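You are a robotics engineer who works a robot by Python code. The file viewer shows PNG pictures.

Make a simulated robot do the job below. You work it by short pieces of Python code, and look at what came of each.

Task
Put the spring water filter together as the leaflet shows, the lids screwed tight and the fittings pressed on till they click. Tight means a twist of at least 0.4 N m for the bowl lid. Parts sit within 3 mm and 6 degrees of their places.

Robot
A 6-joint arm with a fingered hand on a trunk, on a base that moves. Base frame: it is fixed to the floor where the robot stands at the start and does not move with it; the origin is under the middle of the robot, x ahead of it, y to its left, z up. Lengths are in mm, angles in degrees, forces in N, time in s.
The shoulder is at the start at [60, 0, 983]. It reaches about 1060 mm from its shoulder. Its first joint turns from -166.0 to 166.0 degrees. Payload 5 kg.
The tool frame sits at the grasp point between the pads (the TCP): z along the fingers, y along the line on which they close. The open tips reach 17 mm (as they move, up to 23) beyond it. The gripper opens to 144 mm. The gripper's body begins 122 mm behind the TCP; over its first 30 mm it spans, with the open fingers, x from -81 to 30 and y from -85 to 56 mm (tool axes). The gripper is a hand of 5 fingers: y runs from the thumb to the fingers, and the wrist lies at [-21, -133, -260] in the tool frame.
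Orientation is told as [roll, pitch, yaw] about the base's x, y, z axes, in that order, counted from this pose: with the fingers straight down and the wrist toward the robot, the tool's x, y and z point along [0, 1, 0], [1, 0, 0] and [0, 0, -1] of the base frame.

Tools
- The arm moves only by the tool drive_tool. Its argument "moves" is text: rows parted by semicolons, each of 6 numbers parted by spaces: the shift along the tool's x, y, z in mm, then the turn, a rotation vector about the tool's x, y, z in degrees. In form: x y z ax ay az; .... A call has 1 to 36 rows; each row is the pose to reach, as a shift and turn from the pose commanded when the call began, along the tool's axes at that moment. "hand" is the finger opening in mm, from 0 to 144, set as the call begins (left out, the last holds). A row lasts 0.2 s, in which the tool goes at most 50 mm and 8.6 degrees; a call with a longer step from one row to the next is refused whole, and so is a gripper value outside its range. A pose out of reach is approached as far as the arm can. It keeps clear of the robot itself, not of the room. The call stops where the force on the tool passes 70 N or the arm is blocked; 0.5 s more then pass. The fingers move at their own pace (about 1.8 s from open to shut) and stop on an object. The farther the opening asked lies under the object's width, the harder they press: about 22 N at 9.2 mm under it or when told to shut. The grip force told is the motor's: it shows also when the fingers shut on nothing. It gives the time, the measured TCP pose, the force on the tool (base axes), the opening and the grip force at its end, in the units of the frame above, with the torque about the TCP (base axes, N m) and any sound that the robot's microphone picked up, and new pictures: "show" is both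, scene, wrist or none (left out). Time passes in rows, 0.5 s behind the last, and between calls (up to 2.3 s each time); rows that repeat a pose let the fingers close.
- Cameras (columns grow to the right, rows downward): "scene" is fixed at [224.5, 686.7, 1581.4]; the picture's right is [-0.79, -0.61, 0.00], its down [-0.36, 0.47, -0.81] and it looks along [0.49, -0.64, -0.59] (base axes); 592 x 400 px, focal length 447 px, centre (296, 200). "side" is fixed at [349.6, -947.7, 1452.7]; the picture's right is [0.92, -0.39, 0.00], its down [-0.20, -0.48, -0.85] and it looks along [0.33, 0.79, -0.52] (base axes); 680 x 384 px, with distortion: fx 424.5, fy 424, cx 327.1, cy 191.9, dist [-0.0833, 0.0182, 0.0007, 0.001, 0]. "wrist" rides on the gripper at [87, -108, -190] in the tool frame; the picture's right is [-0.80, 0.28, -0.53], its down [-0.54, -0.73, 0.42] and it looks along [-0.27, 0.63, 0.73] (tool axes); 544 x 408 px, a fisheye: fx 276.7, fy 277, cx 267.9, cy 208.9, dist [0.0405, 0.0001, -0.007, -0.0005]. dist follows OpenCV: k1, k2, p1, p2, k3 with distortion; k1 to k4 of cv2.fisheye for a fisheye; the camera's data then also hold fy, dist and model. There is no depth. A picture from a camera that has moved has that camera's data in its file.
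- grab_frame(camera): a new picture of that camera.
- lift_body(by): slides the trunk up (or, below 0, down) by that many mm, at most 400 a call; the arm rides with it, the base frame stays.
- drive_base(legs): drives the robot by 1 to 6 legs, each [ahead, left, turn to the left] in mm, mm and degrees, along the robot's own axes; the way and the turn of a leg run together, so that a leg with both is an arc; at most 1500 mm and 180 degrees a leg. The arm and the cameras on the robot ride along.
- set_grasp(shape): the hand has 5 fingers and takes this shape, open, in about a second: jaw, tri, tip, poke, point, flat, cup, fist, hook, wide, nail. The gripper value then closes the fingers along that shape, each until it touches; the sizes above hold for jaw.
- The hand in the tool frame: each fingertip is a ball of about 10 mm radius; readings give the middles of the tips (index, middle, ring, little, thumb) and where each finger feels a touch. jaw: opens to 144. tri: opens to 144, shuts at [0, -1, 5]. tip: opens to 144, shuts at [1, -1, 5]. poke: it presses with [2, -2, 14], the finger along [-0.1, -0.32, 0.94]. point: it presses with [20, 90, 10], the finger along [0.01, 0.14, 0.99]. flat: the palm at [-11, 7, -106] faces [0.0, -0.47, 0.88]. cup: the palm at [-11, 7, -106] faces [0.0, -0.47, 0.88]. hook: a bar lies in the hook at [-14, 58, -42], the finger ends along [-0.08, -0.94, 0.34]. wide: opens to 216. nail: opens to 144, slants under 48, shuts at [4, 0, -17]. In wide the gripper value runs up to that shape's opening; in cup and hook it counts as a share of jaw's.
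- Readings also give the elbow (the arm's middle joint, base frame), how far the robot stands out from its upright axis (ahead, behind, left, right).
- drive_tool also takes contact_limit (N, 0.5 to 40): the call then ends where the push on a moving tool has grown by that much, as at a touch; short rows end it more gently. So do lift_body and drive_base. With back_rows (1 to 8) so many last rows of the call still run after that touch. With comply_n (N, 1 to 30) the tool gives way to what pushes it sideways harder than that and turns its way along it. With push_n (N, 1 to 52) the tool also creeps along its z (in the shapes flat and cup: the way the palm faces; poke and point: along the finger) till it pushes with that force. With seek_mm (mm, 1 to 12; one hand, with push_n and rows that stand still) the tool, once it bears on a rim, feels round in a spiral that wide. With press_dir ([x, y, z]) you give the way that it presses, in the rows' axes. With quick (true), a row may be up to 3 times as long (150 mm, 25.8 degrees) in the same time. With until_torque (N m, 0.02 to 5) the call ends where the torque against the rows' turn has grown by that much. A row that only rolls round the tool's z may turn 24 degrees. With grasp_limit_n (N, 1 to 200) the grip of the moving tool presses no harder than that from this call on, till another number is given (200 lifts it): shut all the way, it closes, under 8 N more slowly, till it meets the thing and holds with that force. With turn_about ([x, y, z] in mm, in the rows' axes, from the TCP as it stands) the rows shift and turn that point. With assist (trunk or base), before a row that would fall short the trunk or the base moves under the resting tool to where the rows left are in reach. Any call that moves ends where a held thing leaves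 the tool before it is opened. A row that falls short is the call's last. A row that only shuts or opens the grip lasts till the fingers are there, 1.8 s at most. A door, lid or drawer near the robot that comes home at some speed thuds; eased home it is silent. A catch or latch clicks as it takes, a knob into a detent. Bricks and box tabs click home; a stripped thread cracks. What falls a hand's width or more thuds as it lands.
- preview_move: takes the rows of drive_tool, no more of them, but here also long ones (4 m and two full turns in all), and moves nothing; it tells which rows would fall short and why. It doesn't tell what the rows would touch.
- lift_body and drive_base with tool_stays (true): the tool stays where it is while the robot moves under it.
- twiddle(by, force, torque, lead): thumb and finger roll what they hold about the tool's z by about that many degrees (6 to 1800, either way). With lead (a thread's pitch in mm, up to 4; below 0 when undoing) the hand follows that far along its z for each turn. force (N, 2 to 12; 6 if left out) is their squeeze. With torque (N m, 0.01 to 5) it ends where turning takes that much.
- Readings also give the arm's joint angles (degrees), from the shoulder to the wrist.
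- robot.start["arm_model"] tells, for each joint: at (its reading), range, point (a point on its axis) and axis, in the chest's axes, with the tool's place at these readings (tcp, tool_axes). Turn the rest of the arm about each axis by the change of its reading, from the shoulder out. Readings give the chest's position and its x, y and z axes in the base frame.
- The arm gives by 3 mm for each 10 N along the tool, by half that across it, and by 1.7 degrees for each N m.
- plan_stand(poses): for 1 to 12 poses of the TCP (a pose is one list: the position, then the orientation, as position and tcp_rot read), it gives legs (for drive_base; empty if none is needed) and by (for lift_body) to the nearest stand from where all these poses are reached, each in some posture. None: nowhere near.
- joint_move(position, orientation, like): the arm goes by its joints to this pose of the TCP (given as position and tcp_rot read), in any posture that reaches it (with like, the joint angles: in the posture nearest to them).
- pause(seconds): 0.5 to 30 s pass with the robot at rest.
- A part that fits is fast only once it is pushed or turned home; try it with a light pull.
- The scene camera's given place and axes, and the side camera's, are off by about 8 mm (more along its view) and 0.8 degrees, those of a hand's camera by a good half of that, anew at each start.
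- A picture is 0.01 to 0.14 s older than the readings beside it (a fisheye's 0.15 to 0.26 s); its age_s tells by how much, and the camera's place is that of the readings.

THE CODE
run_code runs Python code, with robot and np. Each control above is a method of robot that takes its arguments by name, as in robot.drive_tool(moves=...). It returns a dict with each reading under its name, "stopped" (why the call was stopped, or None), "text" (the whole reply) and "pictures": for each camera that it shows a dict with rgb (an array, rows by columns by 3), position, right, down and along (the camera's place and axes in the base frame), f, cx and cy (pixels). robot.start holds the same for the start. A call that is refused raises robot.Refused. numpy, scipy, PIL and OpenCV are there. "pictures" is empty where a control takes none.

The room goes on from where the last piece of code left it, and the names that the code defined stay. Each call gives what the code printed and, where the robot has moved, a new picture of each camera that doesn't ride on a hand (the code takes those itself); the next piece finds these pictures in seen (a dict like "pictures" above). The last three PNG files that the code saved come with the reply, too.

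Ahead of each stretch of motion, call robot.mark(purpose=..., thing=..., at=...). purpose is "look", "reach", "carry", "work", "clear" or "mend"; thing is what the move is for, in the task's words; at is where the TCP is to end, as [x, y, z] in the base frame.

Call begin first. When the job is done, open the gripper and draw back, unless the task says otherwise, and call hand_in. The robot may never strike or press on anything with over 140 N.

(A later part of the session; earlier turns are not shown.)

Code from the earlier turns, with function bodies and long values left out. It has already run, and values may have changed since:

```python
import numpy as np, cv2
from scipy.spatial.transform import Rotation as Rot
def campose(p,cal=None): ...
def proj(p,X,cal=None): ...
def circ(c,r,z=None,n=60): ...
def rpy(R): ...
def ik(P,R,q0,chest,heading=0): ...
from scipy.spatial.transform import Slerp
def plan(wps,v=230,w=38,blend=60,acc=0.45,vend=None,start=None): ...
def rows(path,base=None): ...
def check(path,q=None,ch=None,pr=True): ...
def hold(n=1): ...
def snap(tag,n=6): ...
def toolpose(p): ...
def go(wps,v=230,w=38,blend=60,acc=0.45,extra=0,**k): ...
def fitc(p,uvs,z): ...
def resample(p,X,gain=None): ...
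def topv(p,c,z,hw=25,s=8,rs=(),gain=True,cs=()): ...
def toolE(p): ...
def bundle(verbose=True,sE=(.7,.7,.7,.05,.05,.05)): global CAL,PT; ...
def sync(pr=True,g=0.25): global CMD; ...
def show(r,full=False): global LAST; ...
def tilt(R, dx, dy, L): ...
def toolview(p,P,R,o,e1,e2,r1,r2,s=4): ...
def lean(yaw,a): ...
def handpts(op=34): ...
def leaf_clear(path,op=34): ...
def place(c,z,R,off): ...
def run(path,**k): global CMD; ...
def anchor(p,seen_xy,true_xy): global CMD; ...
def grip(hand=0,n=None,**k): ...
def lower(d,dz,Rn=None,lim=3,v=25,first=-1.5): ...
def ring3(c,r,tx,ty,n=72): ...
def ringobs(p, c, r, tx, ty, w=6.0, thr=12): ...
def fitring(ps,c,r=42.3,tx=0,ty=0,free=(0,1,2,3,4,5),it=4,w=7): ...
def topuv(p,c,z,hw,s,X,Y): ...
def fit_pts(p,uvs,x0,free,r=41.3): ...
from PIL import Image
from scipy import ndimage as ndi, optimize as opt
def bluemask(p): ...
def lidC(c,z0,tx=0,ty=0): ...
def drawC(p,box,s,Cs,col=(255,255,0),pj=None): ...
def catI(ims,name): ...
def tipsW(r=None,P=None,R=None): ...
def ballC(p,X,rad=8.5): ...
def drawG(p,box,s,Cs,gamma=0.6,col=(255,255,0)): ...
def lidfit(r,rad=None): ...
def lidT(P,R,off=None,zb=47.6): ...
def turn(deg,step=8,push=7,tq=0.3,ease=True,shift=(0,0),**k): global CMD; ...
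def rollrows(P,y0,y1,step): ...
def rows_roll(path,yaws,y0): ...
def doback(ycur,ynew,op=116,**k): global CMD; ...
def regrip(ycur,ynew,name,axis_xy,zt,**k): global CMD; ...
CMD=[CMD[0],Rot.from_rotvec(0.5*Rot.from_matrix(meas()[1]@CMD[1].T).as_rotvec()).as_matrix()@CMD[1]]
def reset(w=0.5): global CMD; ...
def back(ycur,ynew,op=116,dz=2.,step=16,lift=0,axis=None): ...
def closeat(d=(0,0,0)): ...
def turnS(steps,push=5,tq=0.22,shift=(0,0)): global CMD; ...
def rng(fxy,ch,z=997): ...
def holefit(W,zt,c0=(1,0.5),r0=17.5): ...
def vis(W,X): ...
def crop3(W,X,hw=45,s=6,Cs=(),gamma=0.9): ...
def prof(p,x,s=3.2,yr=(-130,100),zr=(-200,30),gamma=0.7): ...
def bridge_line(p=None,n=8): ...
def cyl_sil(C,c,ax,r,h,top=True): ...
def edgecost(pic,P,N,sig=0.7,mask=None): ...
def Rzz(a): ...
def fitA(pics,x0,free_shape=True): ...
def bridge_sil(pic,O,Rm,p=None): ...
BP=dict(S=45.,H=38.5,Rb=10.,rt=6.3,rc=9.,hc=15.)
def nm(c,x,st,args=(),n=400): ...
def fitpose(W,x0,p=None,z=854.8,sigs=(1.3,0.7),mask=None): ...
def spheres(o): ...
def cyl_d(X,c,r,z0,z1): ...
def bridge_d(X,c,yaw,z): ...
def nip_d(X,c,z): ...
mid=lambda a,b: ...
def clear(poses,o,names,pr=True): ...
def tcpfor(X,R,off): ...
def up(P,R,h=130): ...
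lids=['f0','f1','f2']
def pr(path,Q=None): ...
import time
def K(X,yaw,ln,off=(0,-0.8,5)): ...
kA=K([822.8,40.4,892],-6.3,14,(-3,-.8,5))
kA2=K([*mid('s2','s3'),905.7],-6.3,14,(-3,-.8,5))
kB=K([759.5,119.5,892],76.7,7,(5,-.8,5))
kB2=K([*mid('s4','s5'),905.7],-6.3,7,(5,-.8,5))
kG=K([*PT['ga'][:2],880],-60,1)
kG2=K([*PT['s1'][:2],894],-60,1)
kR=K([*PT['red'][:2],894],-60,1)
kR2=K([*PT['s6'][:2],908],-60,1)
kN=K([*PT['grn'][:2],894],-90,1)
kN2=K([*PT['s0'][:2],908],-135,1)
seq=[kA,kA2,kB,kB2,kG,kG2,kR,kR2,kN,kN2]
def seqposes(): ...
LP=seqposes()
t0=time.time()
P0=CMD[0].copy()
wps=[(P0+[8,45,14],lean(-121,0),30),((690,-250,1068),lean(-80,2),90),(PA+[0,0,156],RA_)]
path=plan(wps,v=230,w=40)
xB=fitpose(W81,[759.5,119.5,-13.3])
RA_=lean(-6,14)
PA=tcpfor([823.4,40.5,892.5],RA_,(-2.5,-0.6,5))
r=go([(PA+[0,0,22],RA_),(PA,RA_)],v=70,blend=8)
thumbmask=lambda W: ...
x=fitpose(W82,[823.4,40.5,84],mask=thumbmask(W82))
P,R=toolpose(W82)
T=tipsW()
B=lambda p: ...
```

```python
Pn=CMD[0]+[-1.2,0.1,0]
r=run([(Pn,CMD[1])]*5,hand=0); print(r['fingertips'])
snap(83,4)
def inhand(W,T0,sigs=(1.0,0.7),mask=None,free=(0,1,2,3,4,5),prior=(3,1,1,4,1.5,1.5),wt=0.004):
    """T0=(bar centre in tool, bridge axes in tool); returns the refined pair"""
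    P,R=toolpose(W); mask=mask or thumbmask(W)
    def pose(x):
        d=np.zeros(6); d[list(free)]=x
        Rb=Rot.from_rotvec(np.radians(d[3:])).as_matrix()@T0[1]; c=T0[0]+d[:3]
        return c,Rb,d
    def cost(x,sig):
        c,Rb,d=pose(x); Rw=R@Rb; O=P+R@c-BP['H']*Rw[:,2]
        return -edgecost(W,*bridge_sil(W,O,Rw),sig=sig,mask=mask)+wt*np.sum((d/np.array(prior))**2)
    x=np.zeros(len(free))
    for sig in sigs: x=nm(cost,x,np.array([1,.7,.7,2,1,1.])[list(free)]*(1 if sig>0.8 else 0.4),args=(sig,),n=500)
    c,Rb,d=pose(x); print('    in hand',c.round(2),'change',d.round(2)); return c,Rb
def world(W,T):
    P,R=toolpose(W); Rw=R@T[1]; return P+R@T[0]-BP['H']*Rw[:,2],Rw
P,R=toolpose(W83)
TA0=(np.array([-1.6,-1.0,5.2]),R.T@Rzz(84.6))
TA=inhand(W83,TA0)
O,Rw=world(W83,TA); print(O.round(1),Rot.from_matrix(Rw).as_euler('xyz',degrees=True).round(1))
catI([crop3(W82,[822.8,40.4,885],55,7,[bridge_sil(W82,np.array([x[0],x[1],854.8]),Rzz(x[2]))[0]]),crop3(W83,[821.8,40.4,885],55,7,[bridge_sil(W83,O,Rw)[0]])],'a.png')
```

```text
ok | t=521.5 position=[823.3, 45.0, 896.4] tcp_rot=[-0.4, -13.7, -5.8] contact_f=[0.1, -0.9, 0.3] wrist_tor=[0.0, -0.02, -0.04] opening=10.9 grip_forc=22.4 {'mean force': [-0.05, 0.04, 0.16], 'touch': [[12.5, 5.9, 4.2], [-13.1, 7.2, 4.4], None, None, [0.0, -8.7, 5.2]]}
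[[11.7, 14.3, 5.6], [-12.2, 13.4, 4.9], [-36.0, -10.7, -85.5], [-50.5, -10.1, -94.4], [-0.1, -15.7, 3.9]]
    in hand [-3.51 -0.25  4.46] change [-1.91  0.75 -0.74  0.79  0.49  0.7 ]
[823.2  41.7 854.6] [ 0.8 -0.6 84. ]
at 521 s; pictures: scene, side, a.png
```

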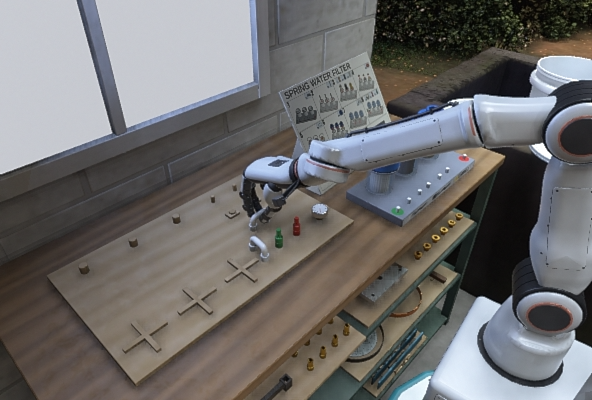

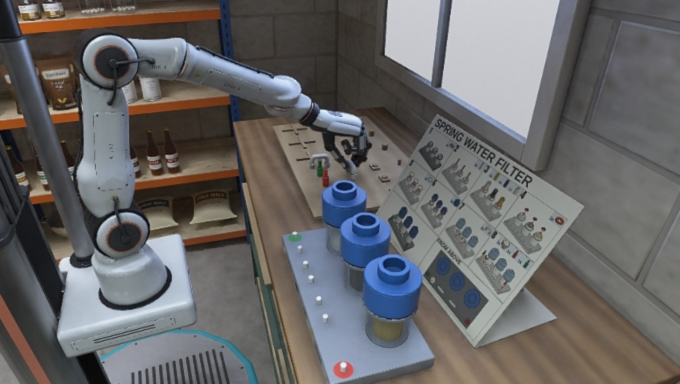

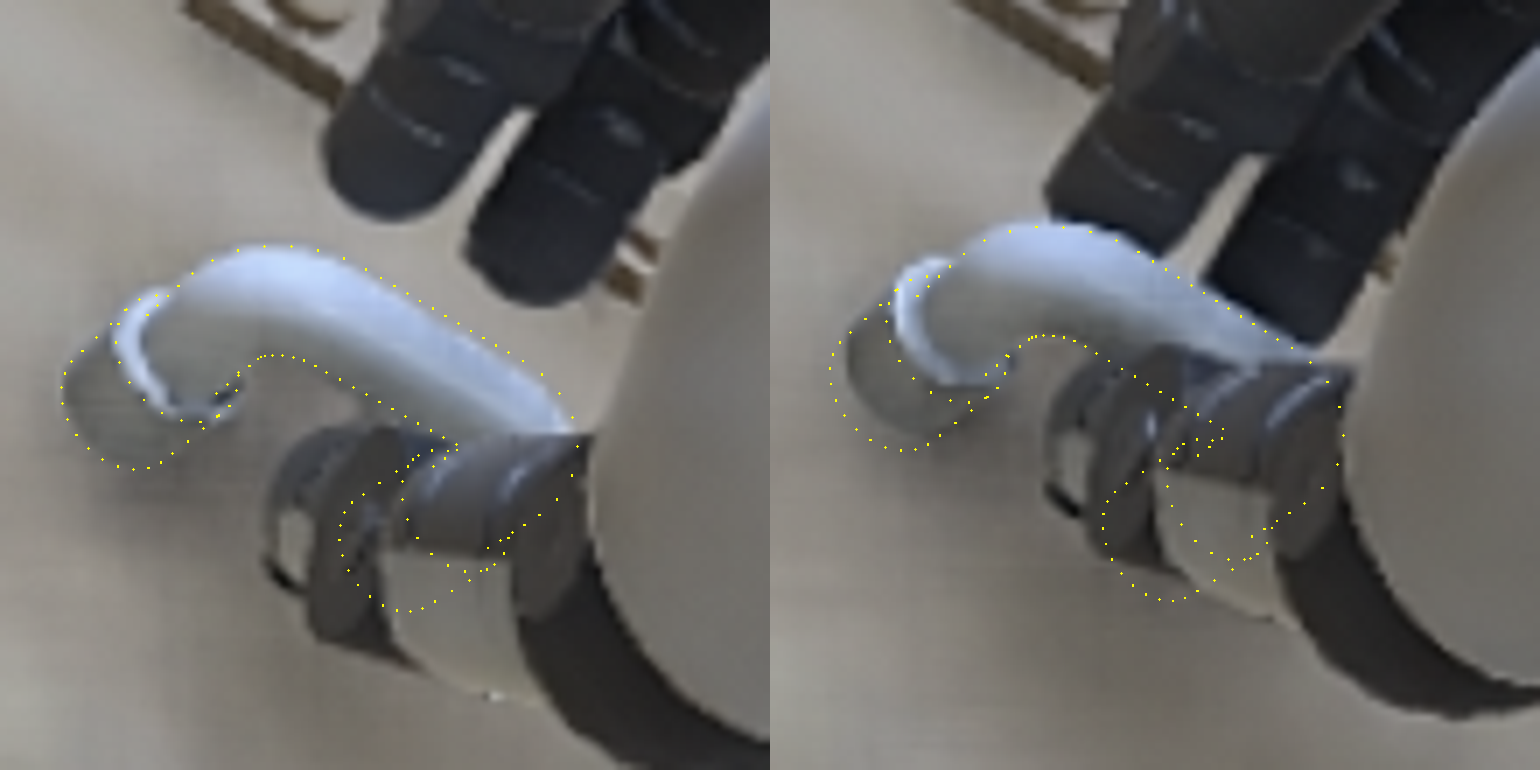

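```python
def inhand_ms(W,T0,rolls=(-8,-4,0,4,8),**k):
    P,R=toolpose(W); best=None; mask=thumbmask(W)
    for a in rolls:
        T=inhand(W,(T0[0],Rot.from_euler('x',a,degrees=True).as_matrix()@T0[1]),**k)
        s=edgecost(W,*bridge_sil(W,*world(W,T)),sig=0.7,mask=mask); O,Rw=world(W,T)
        print(a,'score %.4f'%s,Rot.from_matrix(Rw).as_euler('xyz',degrees=True).round(1))
        if best is None or s>best[0]: best=(s,T)
    return best[1]
TA=inhand_ms(W83,(np.array([-2.6,-0.9,4.8]),TA0[1]),rolls=(-9,-6,-3,3))
O,Rw=world(W83,TA); print(O.round(1),Rot.from_matrix(Rw).as_euler('xyz',degrees=True).round(1))
crop3(W83,[821.8,40.4,885],55,9,[bridge_sil(W83,O,Rw)[0]]).save('a.png')
catI([crop3(S83,[822.8,40.4,880],20,18,[bridge_sil(S83,O,Rw)[0]],gamma=0.7),crop3(D83,[822.8,40.4,880],20,18,[bridge_sil(D83,O,Rw)[0]],gamma=0.7)],'b.png')
```

```text
in hand [-3.63 -0.23  4.45] change [-1.03  0.67 -0.35  2.13 -1.1   1.06]
-9 score 0.4711 [-6.9  0.9 83.4]
    in hand [-3.67 -0.09  4.7 ] change [-1.07  0.81 -0.1  -0.06  0.17  0.75]
-6 score 0.4691 [-6.1 -0.3 83.9]
    in hand [-3.71 -0.23  4.5 ] change [-1.11  0.67 -0.3  -2.11  0.33  1.31]
-3 score 0.4680 [-5.1 -0.6 83.5]
    in hand [-3.57 -0.38  4.35] change [-0.97  0.52 -0.45 -0.91  0.66  0.56]
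3 score 0.3899 [ 2.1 -0.8 84.2]
[828.1  40.  854.9] [-6.9  0.9 83.4]
at 521 s; pictures: a.png, b.png
```

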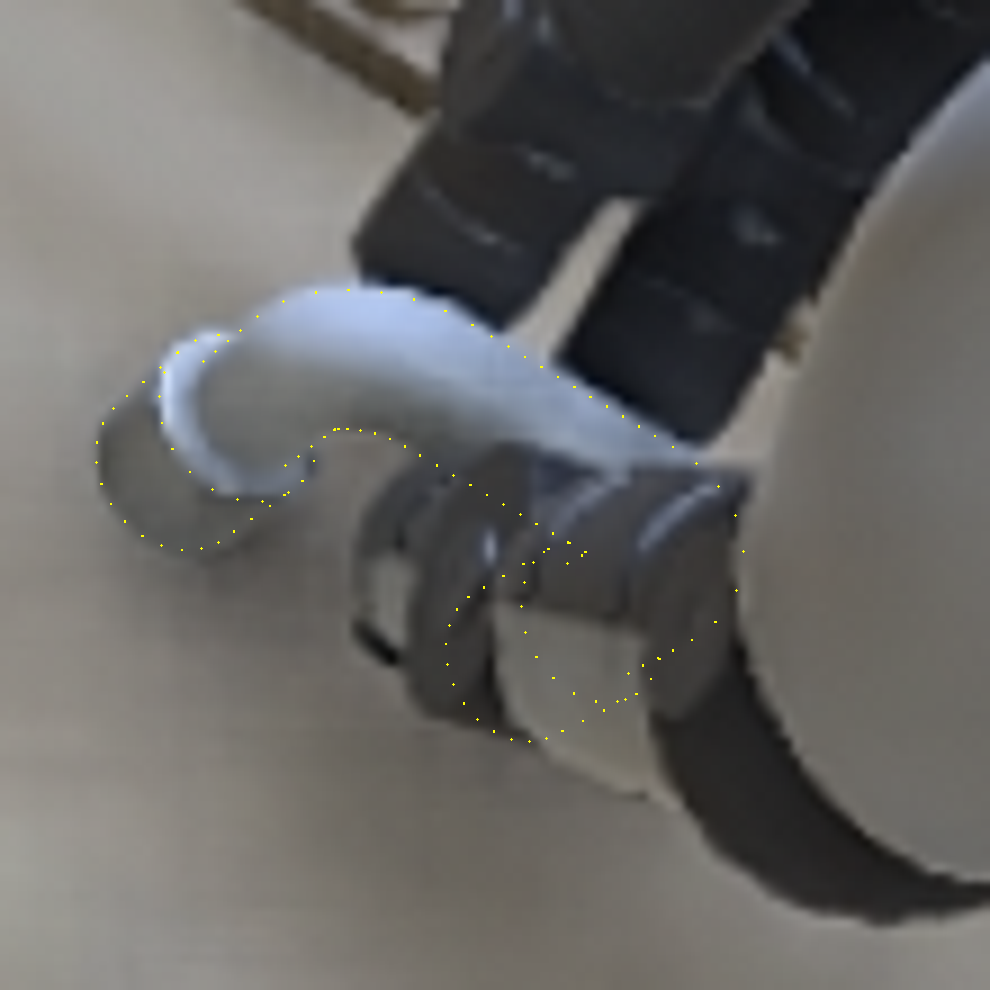

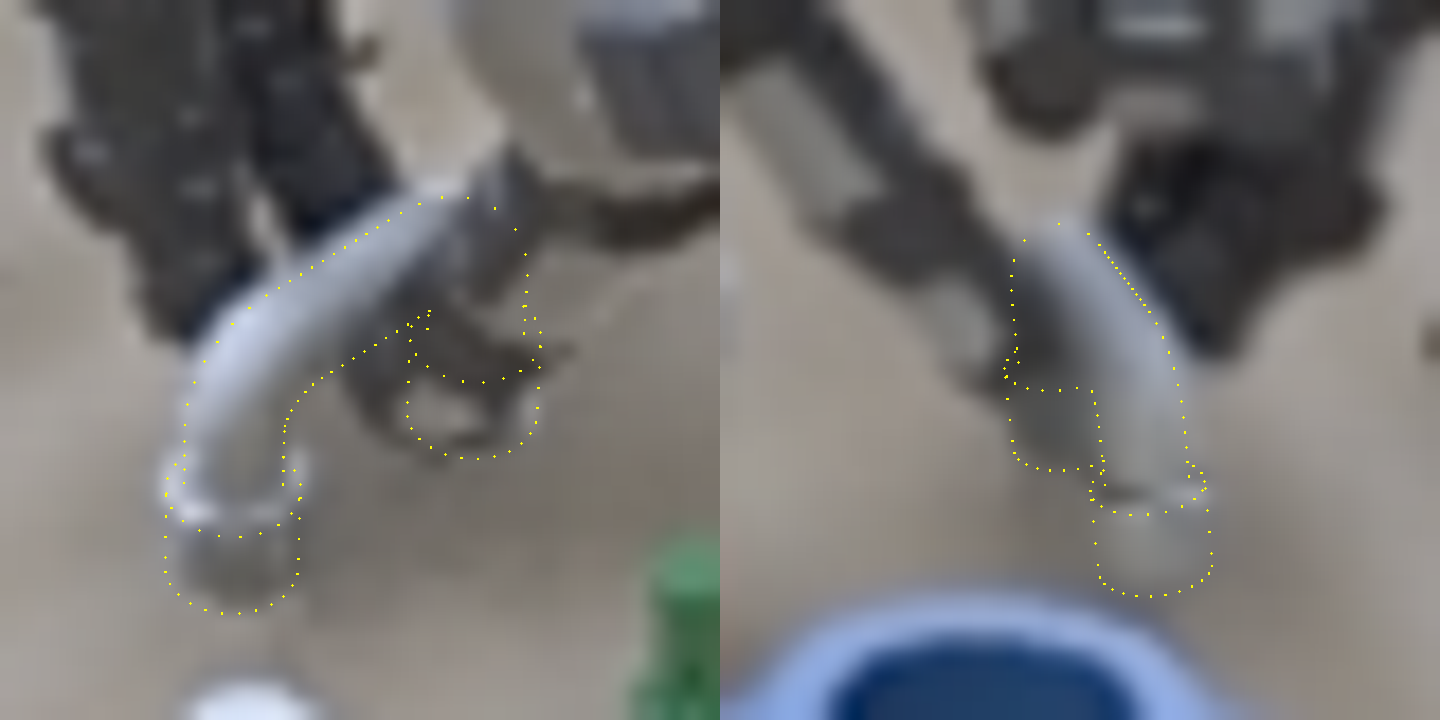

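```python
TA=inhand(W83,(np.array([-2.6,-0.9,4.8]),Rot.from_euler('x',-6,degrees=True).as_matrix()@TA0[1]))
def bpose(T,c,zfoot,yaw=83.7):
    R=Rzz(yaw)@T[1].T
    return np.array([c[0],c[1],zfoot+BP['H']])-R@T[0],R
reset(0.5); P0=CMD[0].copy()
Ph,Rh=bpose(TA,mid('s2','s3'),887.5); print(Ph,rpy(Rh))
wps=[(P0+[0,0,70],CMD[1],35),((600,-110,975),None,70),(Ph+[-22,50,32],None,30),(Ph+[-6,0,18],Rh,12),(Ph,Rh)]
path=plan(wps,v=190); Q=check(path); pr(path,Q); clear(path,11,lids+['grn','red','ga','B'])
clear([(Ph+[0,0,-z],Rh) for z in (0,10,19)],11,lids)
print(robot.preview_move(moves=rows(path))['text'])
```

```text
in hand [-3.67 -0.09  4.7 ] change [-1.07  0.81 -0.1  -0.06  0.17  0.75]
    reset [823.3  44.9 896.3] [ -0.37 -13.73  -5.82]
[ 559.24 -326.29  929.34] [-0.61 -7.7  -6.03]
rows 18 err 0.0 maxstep [ 9.  6.  0.  5. 10.  4. 15.] min q5 25 min q3 110 end [ 53. -21.   0. 130.  31.  53. -86.]
[823.  45. 904.] [ -0. -14.  -6.] [-16.   4. 113. -57.  26.  56.]
[823.  45. 929.] [ -0. -14.  -6.] [-16.   3. 111. -52.  29.  49.]
[813.  38. 961.] [ -0. -14.  -6.] [-16.  -1. 110. -47.  32.  41.]
[785.  18. 968.] [ -0. -13.  -6.] [-14.  -6. 114. -43.  32.  36.]
[755.  -3. 969.] [ -0. -13.  -6.] [-12. -11. 119. -39.  32.  31.]
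[725. -23. 970.] [ -0. -12.  -6.] [-10. -17. 123. -35.  32.  25.]
[695. -44. 971.] [ -0. -12.  -6.] [ -7. -22. 127. -29.  33.  18.]
[666. -65. 972.] [ -0. -11.  -6.] [ -3. -27. 131. -23.  34.  10.]
[637. -86. 973.] [ -0. -11.  -6.] [  1. -32. 134. -16.  36.  -1.]
[ 611. -112.  973.] [ -0. -11.  -6.] [  8. -37. 136.  -8.  39. -13.]
[ 591. -142.  972.] [ -1. -10.  -6.] [ 17. -39. 137.   2.  42. -29.]
[ 575. -175.  970.] [ -1. -10.  -6.] [ 26. -39. 137.  11.  45. -44.]
[ 563. -209.  967.] [-1. -9. -6.] [ 35. -38. 137.  17.  49. -57.]
[ 550. -243.  964.] [-1. -9. -6.] [ 43. -35. 135.  22.  54. -69.]
[ 542. -278.  960.] [-1. -8. -6.] [ 49. -31. 133.  25.  57. -78.]
[ 548. -311.  951.] [-1. -8. -6.] [ 53. -25. 130.  27.  57. -83.]
[ 557. -326.  937.] [-1. -8. -6.] [ 53. -21. 130.  30.  55. -85.]
[ 559. -326.  929.] [-1. -8. -6.] [ 53. -21. 130.  31.  53. -86.]
    [('f1', (8.1, 'mid2', 17)), ('f0', (13.2, 'mid2', 13)), ('grn', (37.6, 'th2', 0))]
    [('f1', (8.1, 'mid2', 2)), ('f0', (19.0, 'idx2', 0)), ('f2', (91.5, 'shell', 2))]
would fall short: row 9, 10, 11, 12, 13, 14, 15, 16, 17, 18 (row 9: the arm would meet the robot's body; short by 29.0 mm and 0.0 degrees; another posture of the arm reaches the last pose; with assist the robot looks for a place from which the rows are in reach)
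fingertips at the last pose, as now bent (base frame): [[575.0, -318.0, 924.0], [572.0, -343.0, 925.0], [534.0, -361.0, 1011.0], [531.0, -376.0, 1020.0], [544.0, -327.0, 921.0]]
at 521 s; pictures: scene, side
```

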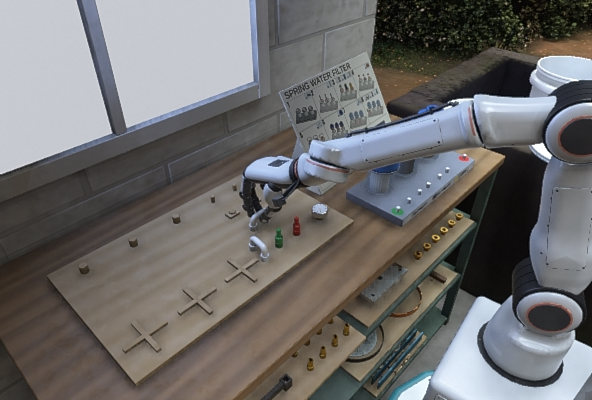

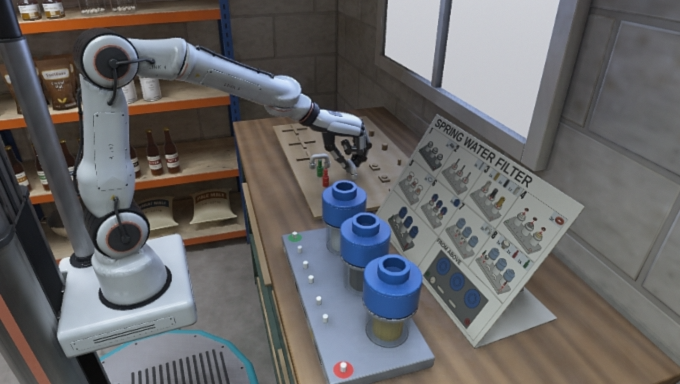

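```python
robot.mark(purpose='carry',thing='first bridge',at=(Ph+[0,0,-19]).round(0).tolist())
r=go([(P0+[0,0,76],CMD[1])],v=150,acc=0.3)
if r['opening']>8:
    r=robot.drive_base(legs=[[-100,0,0]]); show(r)
    reset(0.5); snap(84,4)
    TA=inhand(W84,TA); O,Rw=world(W84,TA); print(O.round(1),Rot.from_matrix(Rw).as_euler('xyz',degrees=True).round(1))
    crop3(W84,O+[0,0,28],55,9,[bridge_sil(W84,O,Rw)[0]]).save('a.png')
    Ph,Rh=bpose(TA,mid('s2','s3'),887.5); print(Ph,rpy(Rh))
    wps=[((595,-130,972),None,70),(Ph+[-22,50,32],None,30),(Ph+[-6,0,18],Rh,12),(Ph,Rh)]
    path=plan(wps,v=190); Q=check(path); print(Q[:,1].min()); clear(path,11,lids+['grn','red','ga','B'])
    print(robot.preview_move(moves=rows(path))['text'])
```

```text
ok | t=523.1 position=[822.4, 44.2, 972.3] tcp_rot=[-0.4, -13.7, -5.8] contact_f=[-0.4, 0.1, -0.8] wrist_tor=[0.03, 0.0, 0.0] opening=10.1 grip_forc=21.8 {'touch': [[11.8, 6.5, 3.7], [-13.6, 7.5, 3.9], None, None, [-0.2, -8.0, 5.0]]}
    cmd [823.3  44.9 972.3] [ -0.37 -13.73  -5.82] | cam-cmd [-1.7 -1.7  1.1] [ 0.06 -0.13  0.06] read-cmd [-0.9 -0.7 -0. ]
ok | t=524.4 position=[725.4, 42.5, 972.6] tcp_rot=[-0.4, -13.8, -5.9] contact_f=[0.1, -0.9, 0.3] wrist_tor=[-0.01, 0.01, -0.01] opening=10.1 grip_forc=22.2 {'touch': [[12.0, 5.8, 3.9], [-12.3, 6.9, 3.6], None, None, [0.4, -8.5, 4.9]]}
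    reset [724.2  42.5 972.3] [ -0.35 -13.79  -5.93]
    in hand [-4.7  -0.4   4.83] change [-1.03 -0.31  0.13  0.12  0.02  0.41]
[727.1  37.5 930.2] [-6.  -0.5 83.5]
[ 559.59 -325.29  929.49] [-0.69 -7.81 -5.61]
rows 14 err 0.0 maxstep [ 7.  5.  0.  4.  9.  4. 13.] min q5 30 min q3 107 end [ 41.  -9.   0. 120.  30.  43. -73.]
-21.911647854333733
    [('f1', (8.9, 'mid2', 13)), ('f0', (12.3, 'mid2', 9)), ('red', (52.4, 'midnail', 0))]
every row is in reach
fingertips at the last pose, as now bent (base frame): [[574.0, -314.0, 926.0], [572.0, -339.0, 926.0], [536.0, -358.0, 1019.0], [532.0, -374.0, 1027.0], [544.0, -323.0, 923.0]]
at 524 s; pictures: scene, side, a.png
```

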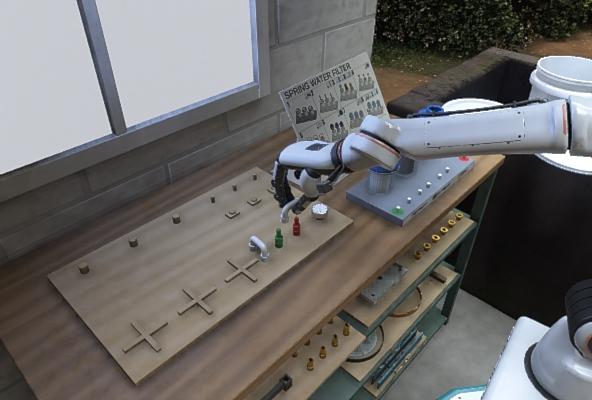

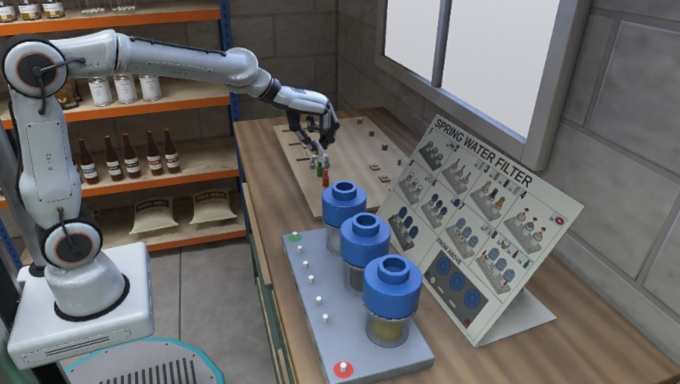

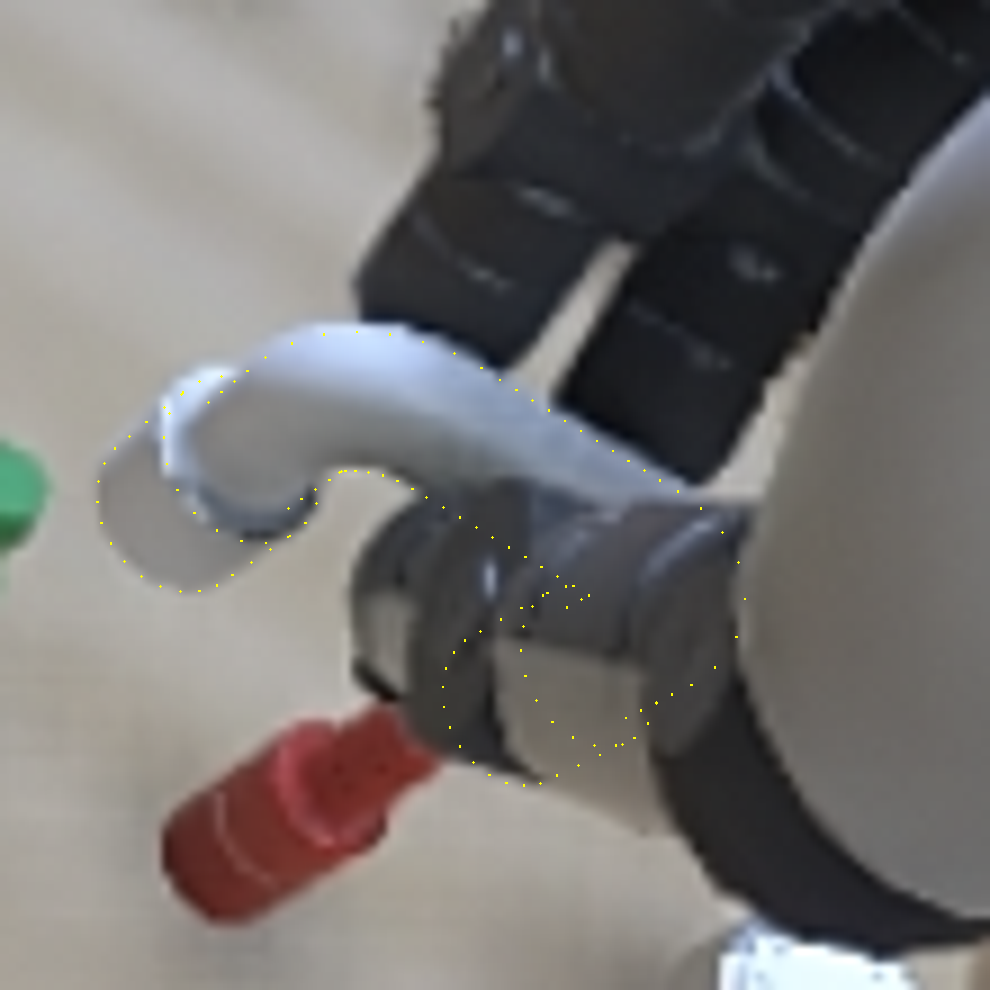

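```python
TA=(np.array([-4.1,-0.2,4.7]),TA[1])
Ph,Rh=bpose(TA,mid('s2','s3'),887.5)
wps=[((595,-130,972),None,70),(Ph+[-24,50,32],None,30),(Ph+[-7,0,18],Rh,12),(Ph,Rh)]
r=go(wps,v=180)
snap(85,6)
Image.fromarray(W85['rgb']).resize((1088,816),Image.LANCZOS).save('b.png')
O,Rw=world(W85,TA); print(O.round(1),Rot.from_matrix(Rw).as_euler('xyz',degrees=True).round(1),mid('s2','s3'))
studC=lambda ks:[np.array(circ(PT[k][:2],5,z,n=16)) for k in ks for z in (881.7,)]
catI([crop3(W85,O+[0,0,20],55,8,[bridge_sil(W85,O,Rw)[0]]+studC(['s2','s3'])),crop3(D85,O+[0,0,12],28,16,[bridge_sil(D85,O,Rw)[0]]+studC(['s2','s3']),gamma=0.7)],'a.png')
catI([topv(W85,PT[k][:2],881.7,hw=16,s=12,rs=(5,)) for k in ('s0','s1','s2','s3')],'c.png')
```

```text
ok | t=528.3 position=[559.2, -326.2, 928.4] tcp_rot=[-0.9, -8.0, -5.6] contact_f=[-0.8, 0.2, 0.1] wrist_tor=[-0.02, -0.02, 0.0] opening=9.0 grip_forc=22.3 {'touch': [[12.1, 5.9, 3.6], [-11.4, 7.8, 4.6], None, None, [0.3, -8.8, 4.6]]}
    cmd [ 559.4 -325.9  929.3] [-0.69 -7.81 -5.61] | cam-cmd [ 0.6  0.2 -1.8] [-0.12 -0.06  0.03] read-cmd [-0.2 -0.3 -0.9]
[ 560.1 -330.   885.7] [-0.1  0.1 83.7] [ 559.38 -330.05]
at 528 s; pictures: scene, side, b.png, a.png, c.png
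```

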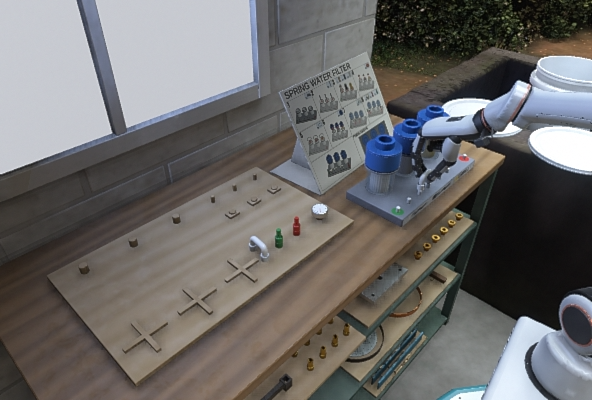

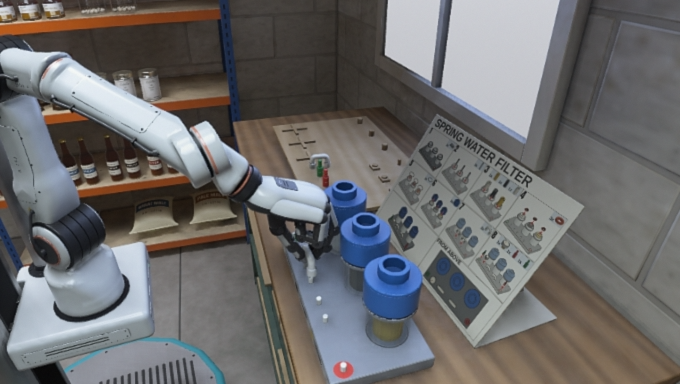

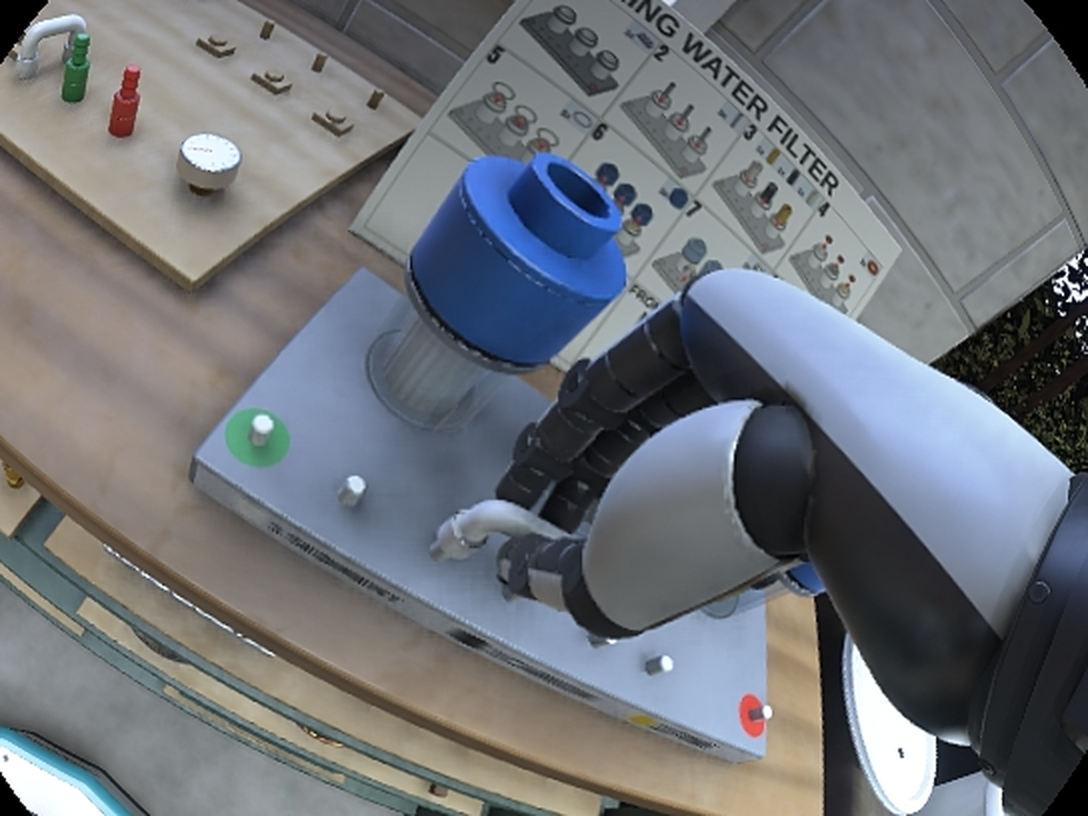

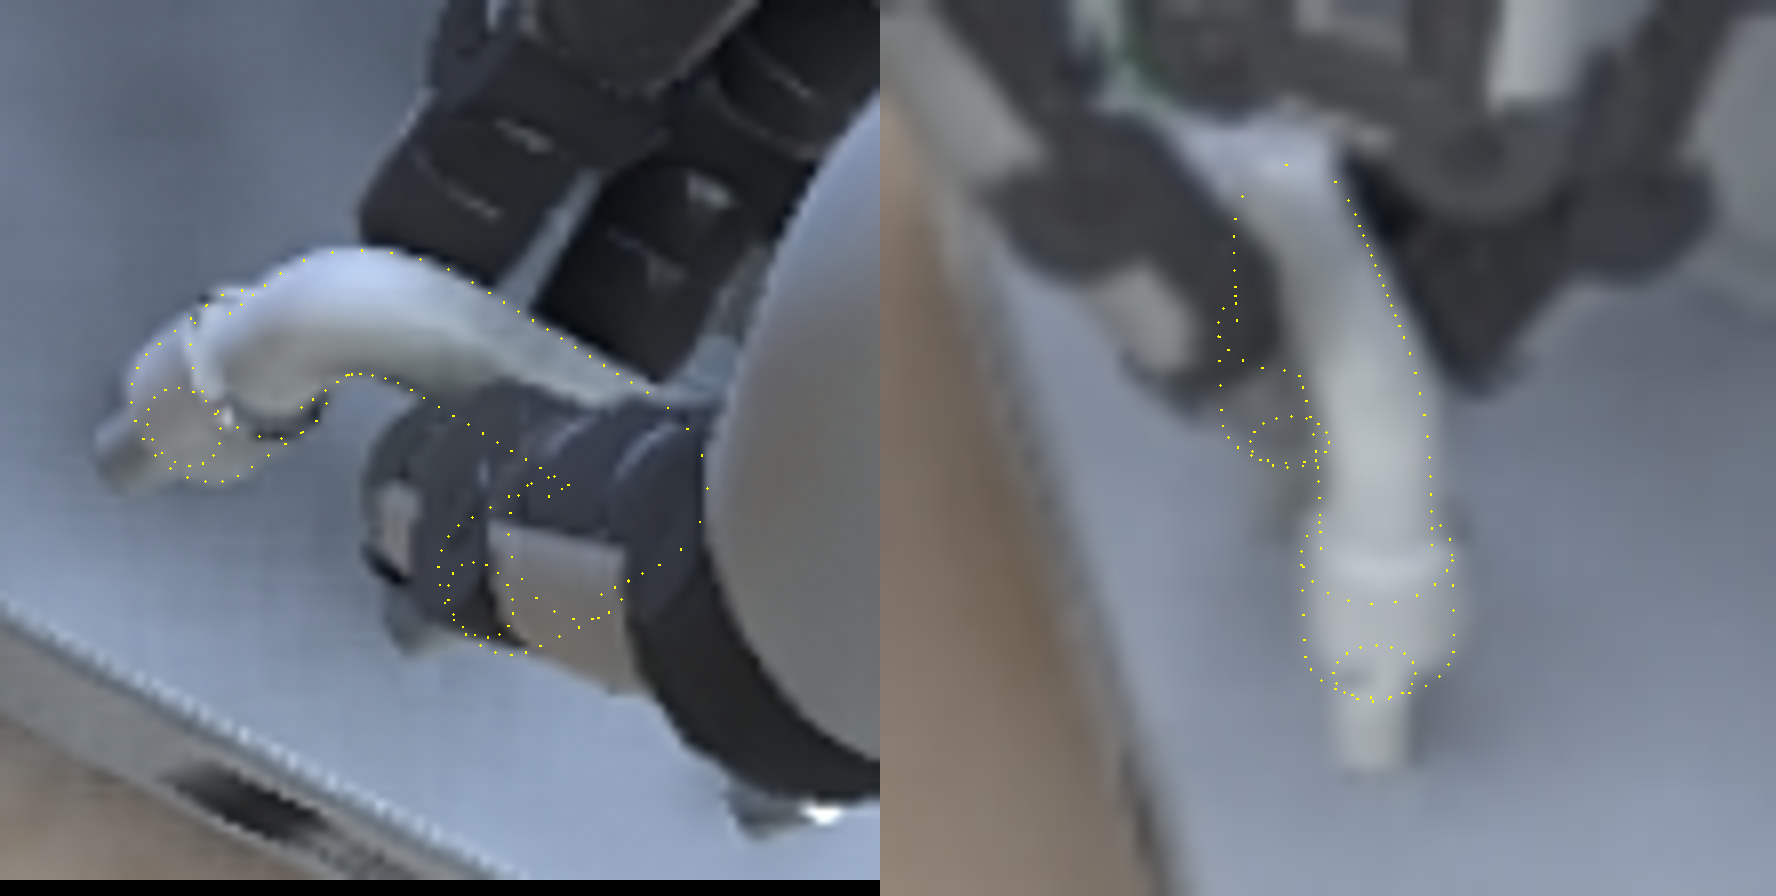

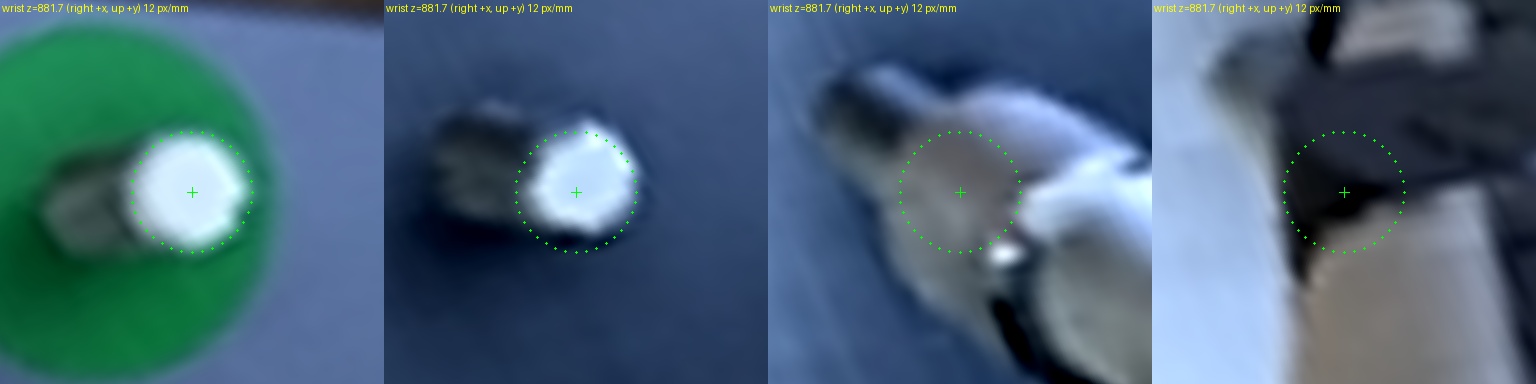

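```python
def stud_sil(pic,k,d=(0,0,0),r=4.7,top=True):
    C=np.array(campose(pic)[0]); c=np.array([*PT[k][:2],868.5])+d; ax=np.array([0,0,1.])
    P,N=cyl_sil(C,c,ax,r,13.2)
    if top:
        for t in np.linspace(0,2*np.pi,16,endpoint=False):
            e=np.array([np.cos(t),np.sin(t),0]); P.append(c+13.2*ax+r*e); N.append(e)
    return np.array(P),np.array(N)
def basis(pic,X):
    v=X-np.array(campose(pic)[0]); v/=np.linalg.norm(v); a=np.cross(v,[0,0,1]); a/=np.linalg.norm(a); return a,np.cross(a,v),v
def shiftfit(pic,silf,X,mask=None,rg=3.5,sig=0.6):
    a,b,v=basis(pic,X); g=np.arange(-rg,rg+.01,0.5); P,N=silf(np.zeros(3))
    if mask is not None:
        k=mask(proj(pic,P)); P,N=P[k],N[k]
    S=np.array([[edgecost(pic,P+i*a+j*b,N,sig=sig) for j in g] for i in g]); i,j=np.unravel_index(S.argmax(),S.shape)
    x=nm(lambda x:-edgecost(pic,P+x[0]*a+x[1]*b,N,sig=sig),[g[i],g[j]],0.3,n=60)
    return x,a,b,P+x[0]*a+x[1]*b
def darkmask(pic,thr,size=3):
    m=ndi.minimum_filter(np.asarray(pic['f32']).mean(2),size)
    return lambda uv:ndi.map_coordinates(m,[uv[:,1],uv[:,0]],order=0)>thr
X=O+[0,0,15]
res={}
for nmz,pic,ks in (('side',D85,['s3','s4']),('scene',S85,['s1','s0']),('wrist',W85,['s1','s0'])):
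    xs=[shiftfit(pic,lambda d,k=k:stud_sil(pic,k,d,top=(k!='s3')),np.array([*PT[k][:2],875.]),rg=2) for k in ks]
    xb=shiftfit(pic,lambda d:bridge_sil(pic,O+d,Rw),X,mask=darkmask(pic,45 if nmz!='wrist' else 60))
    print(nmz,'studs',[x[0].round(2) for x in xs],'bridge',xb[0].round(2),'a',xb[1].round(2),'b',xb[2].round(2)); res[nmz]=(xs,xb)
catI([crop3(D85,O+[0,0,5],24,13,[res['side'][1][3]]+[x[3] for x in res['side'][0]],gamma=0.8),crop3(S85,O+[0,25,5],18,17,[res['scene'][1][3]]+[x[3] for x in res['scene'][0]],gamma=0.8),crop3(W85,O+[0,35,10],50,6,[res['wrist'][1][3]]+[x[3] for x in res['wrist'][0]]+[stud_sil(W85,'s2')[0]])],'a.png')
```

```text
side studs [array([-0.83,  2.27]), array([ 0.08, -0.4 ])] bridge [0.42 2.72] a [ 0.95 -0.32  0.  ] b [0.21 0.61 0.76]
scene studs [array([-0.47, -0.42]), array([-0.54,  1.19])] bridge [-0.22  3.77] a [-0.95 -0.31  0.  ] b [ 0.17 -0.51  0.84]
wrist studs [array([-0.79,  0.31]), array([-0.16, -0.12])] bridge [-0.43 -0.78] a [-0.64 -0.77  0.  ] b [ 0.59 -0.49  0.64]
at 528 s; pictures: a.png
```

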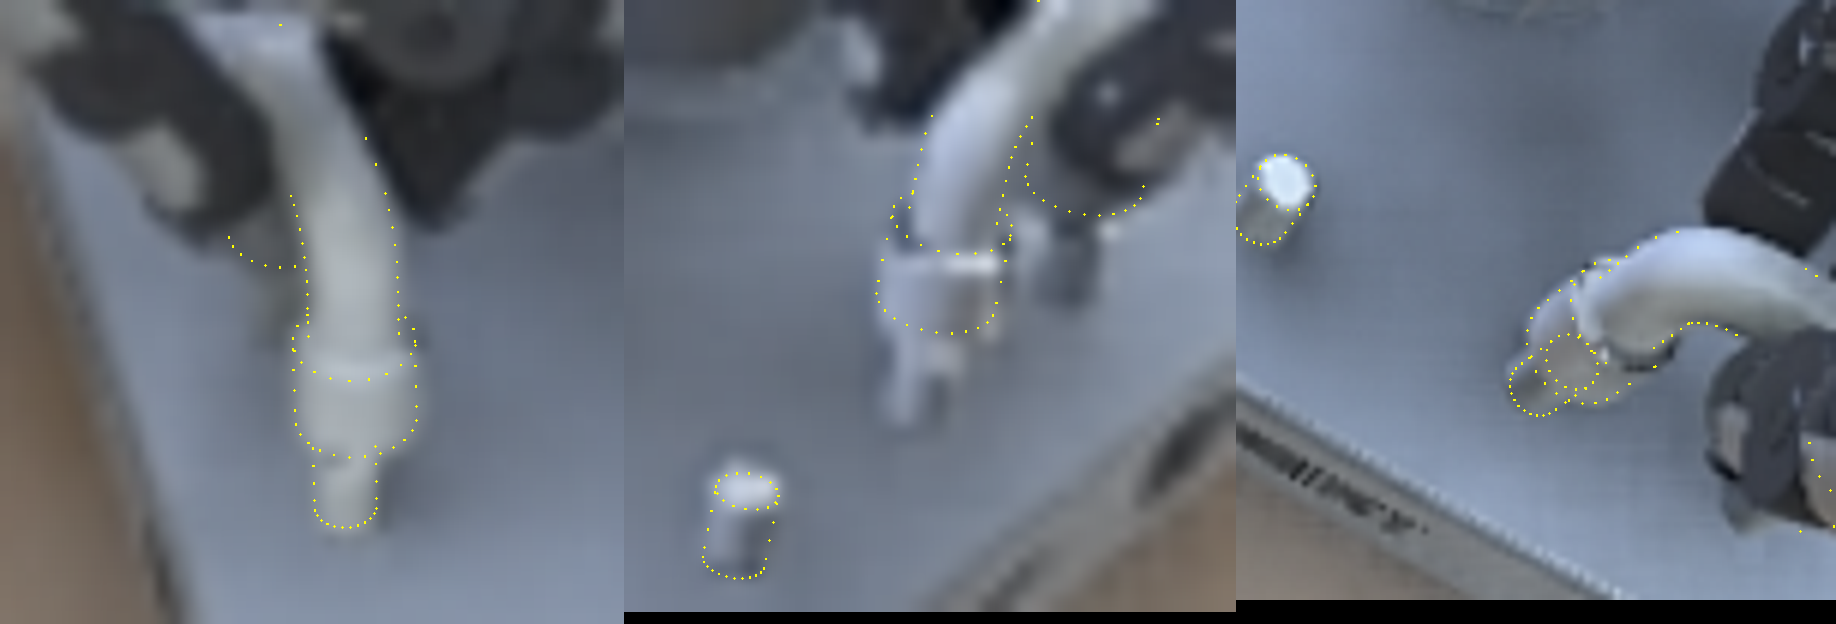

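```python
snap(86,12)
def polymask(poly):
    from matplotlib.path import Path as _P
    pp=_P(poly); return lambda uv:~pp.contains_points(uv)
import cv2
def polymask(poly):
    poly=np.array(poly,np.float32); return lambda uv:np.array([cv2.pointPolygonTest(poly,(float(u),float(v)),False)<0 for u,v in uv])
THUMB=[(248,283),(250,272),(258,266),(268,266),(292,268),(300,200),(400,200),(400,340),(300,330),(252,302)]
def joint_fit(pics,O0,R0,offs,masks,wts,prior=(3,3,3,4,4,4),wt=0.002,starts=((0,0,0,0,0,0),)):
    c0=O0+R0[:,2]*BP['H']*0.5; best=None
    def pose(d):
        R=Rot.from_rotvec(np.radians(d[3:])).as_matrix()@R0; return c0+d[:3]-R[:,2]*BP['H']*0.5,R
    keep=[]
    def cost(d,sig):
        O,R=pose(d); s=0
        for p,o,m,w in zip(pics,offs,masks,wts):
            P,N=bridge_sil(p,O,R); s+=w*edgecost(p,P+o,N,sig=sig,mask=m)
        return -s+wt*np.sum((d/np.array(prior))**2)
    for st in starts:
        d=np.array(st,float)
        for sig in (0.8,0.6): d=nm(cost,d,np.array([1,1,1,2,2,2.])*(1 if sig>0.7 else .5),args=(sig,),n=450)
        c=cost(d,0.6); print(st,'->',d.round(1),'%.4f'%c)
        if best is None or c<best[0]: best=(c,pose(d))
    return best[1]
def off_of(res,n,idx): 
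    return np.mean([res[n][0][i][0][0]*res[n][0][i][1]+res[n][0][i][0][1]*res[n][0][i][2] for i in idx],0)
offs=[off_of(res,'side',[1]),off_of(res,'scene',[0,1]),off_of(res,'wrist',[0,1])]
Oj,Rj=joint_fit([D86,S86,W86],O,Rw,offs,[darkmask(D86,45),darkmask(S86,45),polymask(THUMB)],[1,0.7,1],starts=((0,0,0,0,0,0),(-0.5,1,2,3,0,3.5),(0,0,2,0,0,0)))
print(Oj.round(1),Rot.from_matrix(Rj).as_euler('xyz',degrees=True).round(1))
for s,k in ((1,'s2'),(-1,'s3')): print(k,(Oj+s*22.5*Rj[:,0]-np.array([*PT[k][:2],881.7])).round(1))
def enh(p,X,hw,s,Cs,lo,hi):
    q=dict(p); q['f32']=np.clip((np.asarray(p['f32'],float)-lo)/(hi-lo),0,1)*255
    return crop3(q,X,hw,s,Cs,gamma=1)
catI([enh(D86,O+[0,0,10],20,15,[],50,150),enh(D86,O+[0,0,10],20,15,[bridge_sil(D86,Oj,Rj)[0]+offs[0]],50,150),enh(W86,O+[0,5,20],37,8,[bridge_sil(W86,Oj,Rj)[0]+offs[2]],30,220)],'a.png')
catI([enh(S86,O+[0,0,10],15,22,[],40,170),enh(S86,O+[0,0,10],15,22,[bridge_sil(S86,Oj,Rj)[0]+offs[1]]+[stud_sil(S86,k)[0]+offs[1] for k in ('s2','s3')],40,170)],'b.png')
```

```text
(0, 0, 0, 0, 0, 0) -> [-0.4  0.5  1.7 -1.2 -1.4  2.2] -1.6203
(-0.5, 1, 2, 3, 0, 3.5) -> [-1.   1.2  2.4  3.5 -0.7  4.4] -1.6108
(0, 0, 2, 0, 0, 0) -> [-1.2  1.   3.  -0.7 -1.5  2.9] -1.6248
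[ 559.4 -329.1  888.7] [-1.6  0.7 86.7]
s2 [-1.1  1.1  6.8]
s3 [1.2 0.7 7.3]
at 528 s; pictures: a.png, b.png
```

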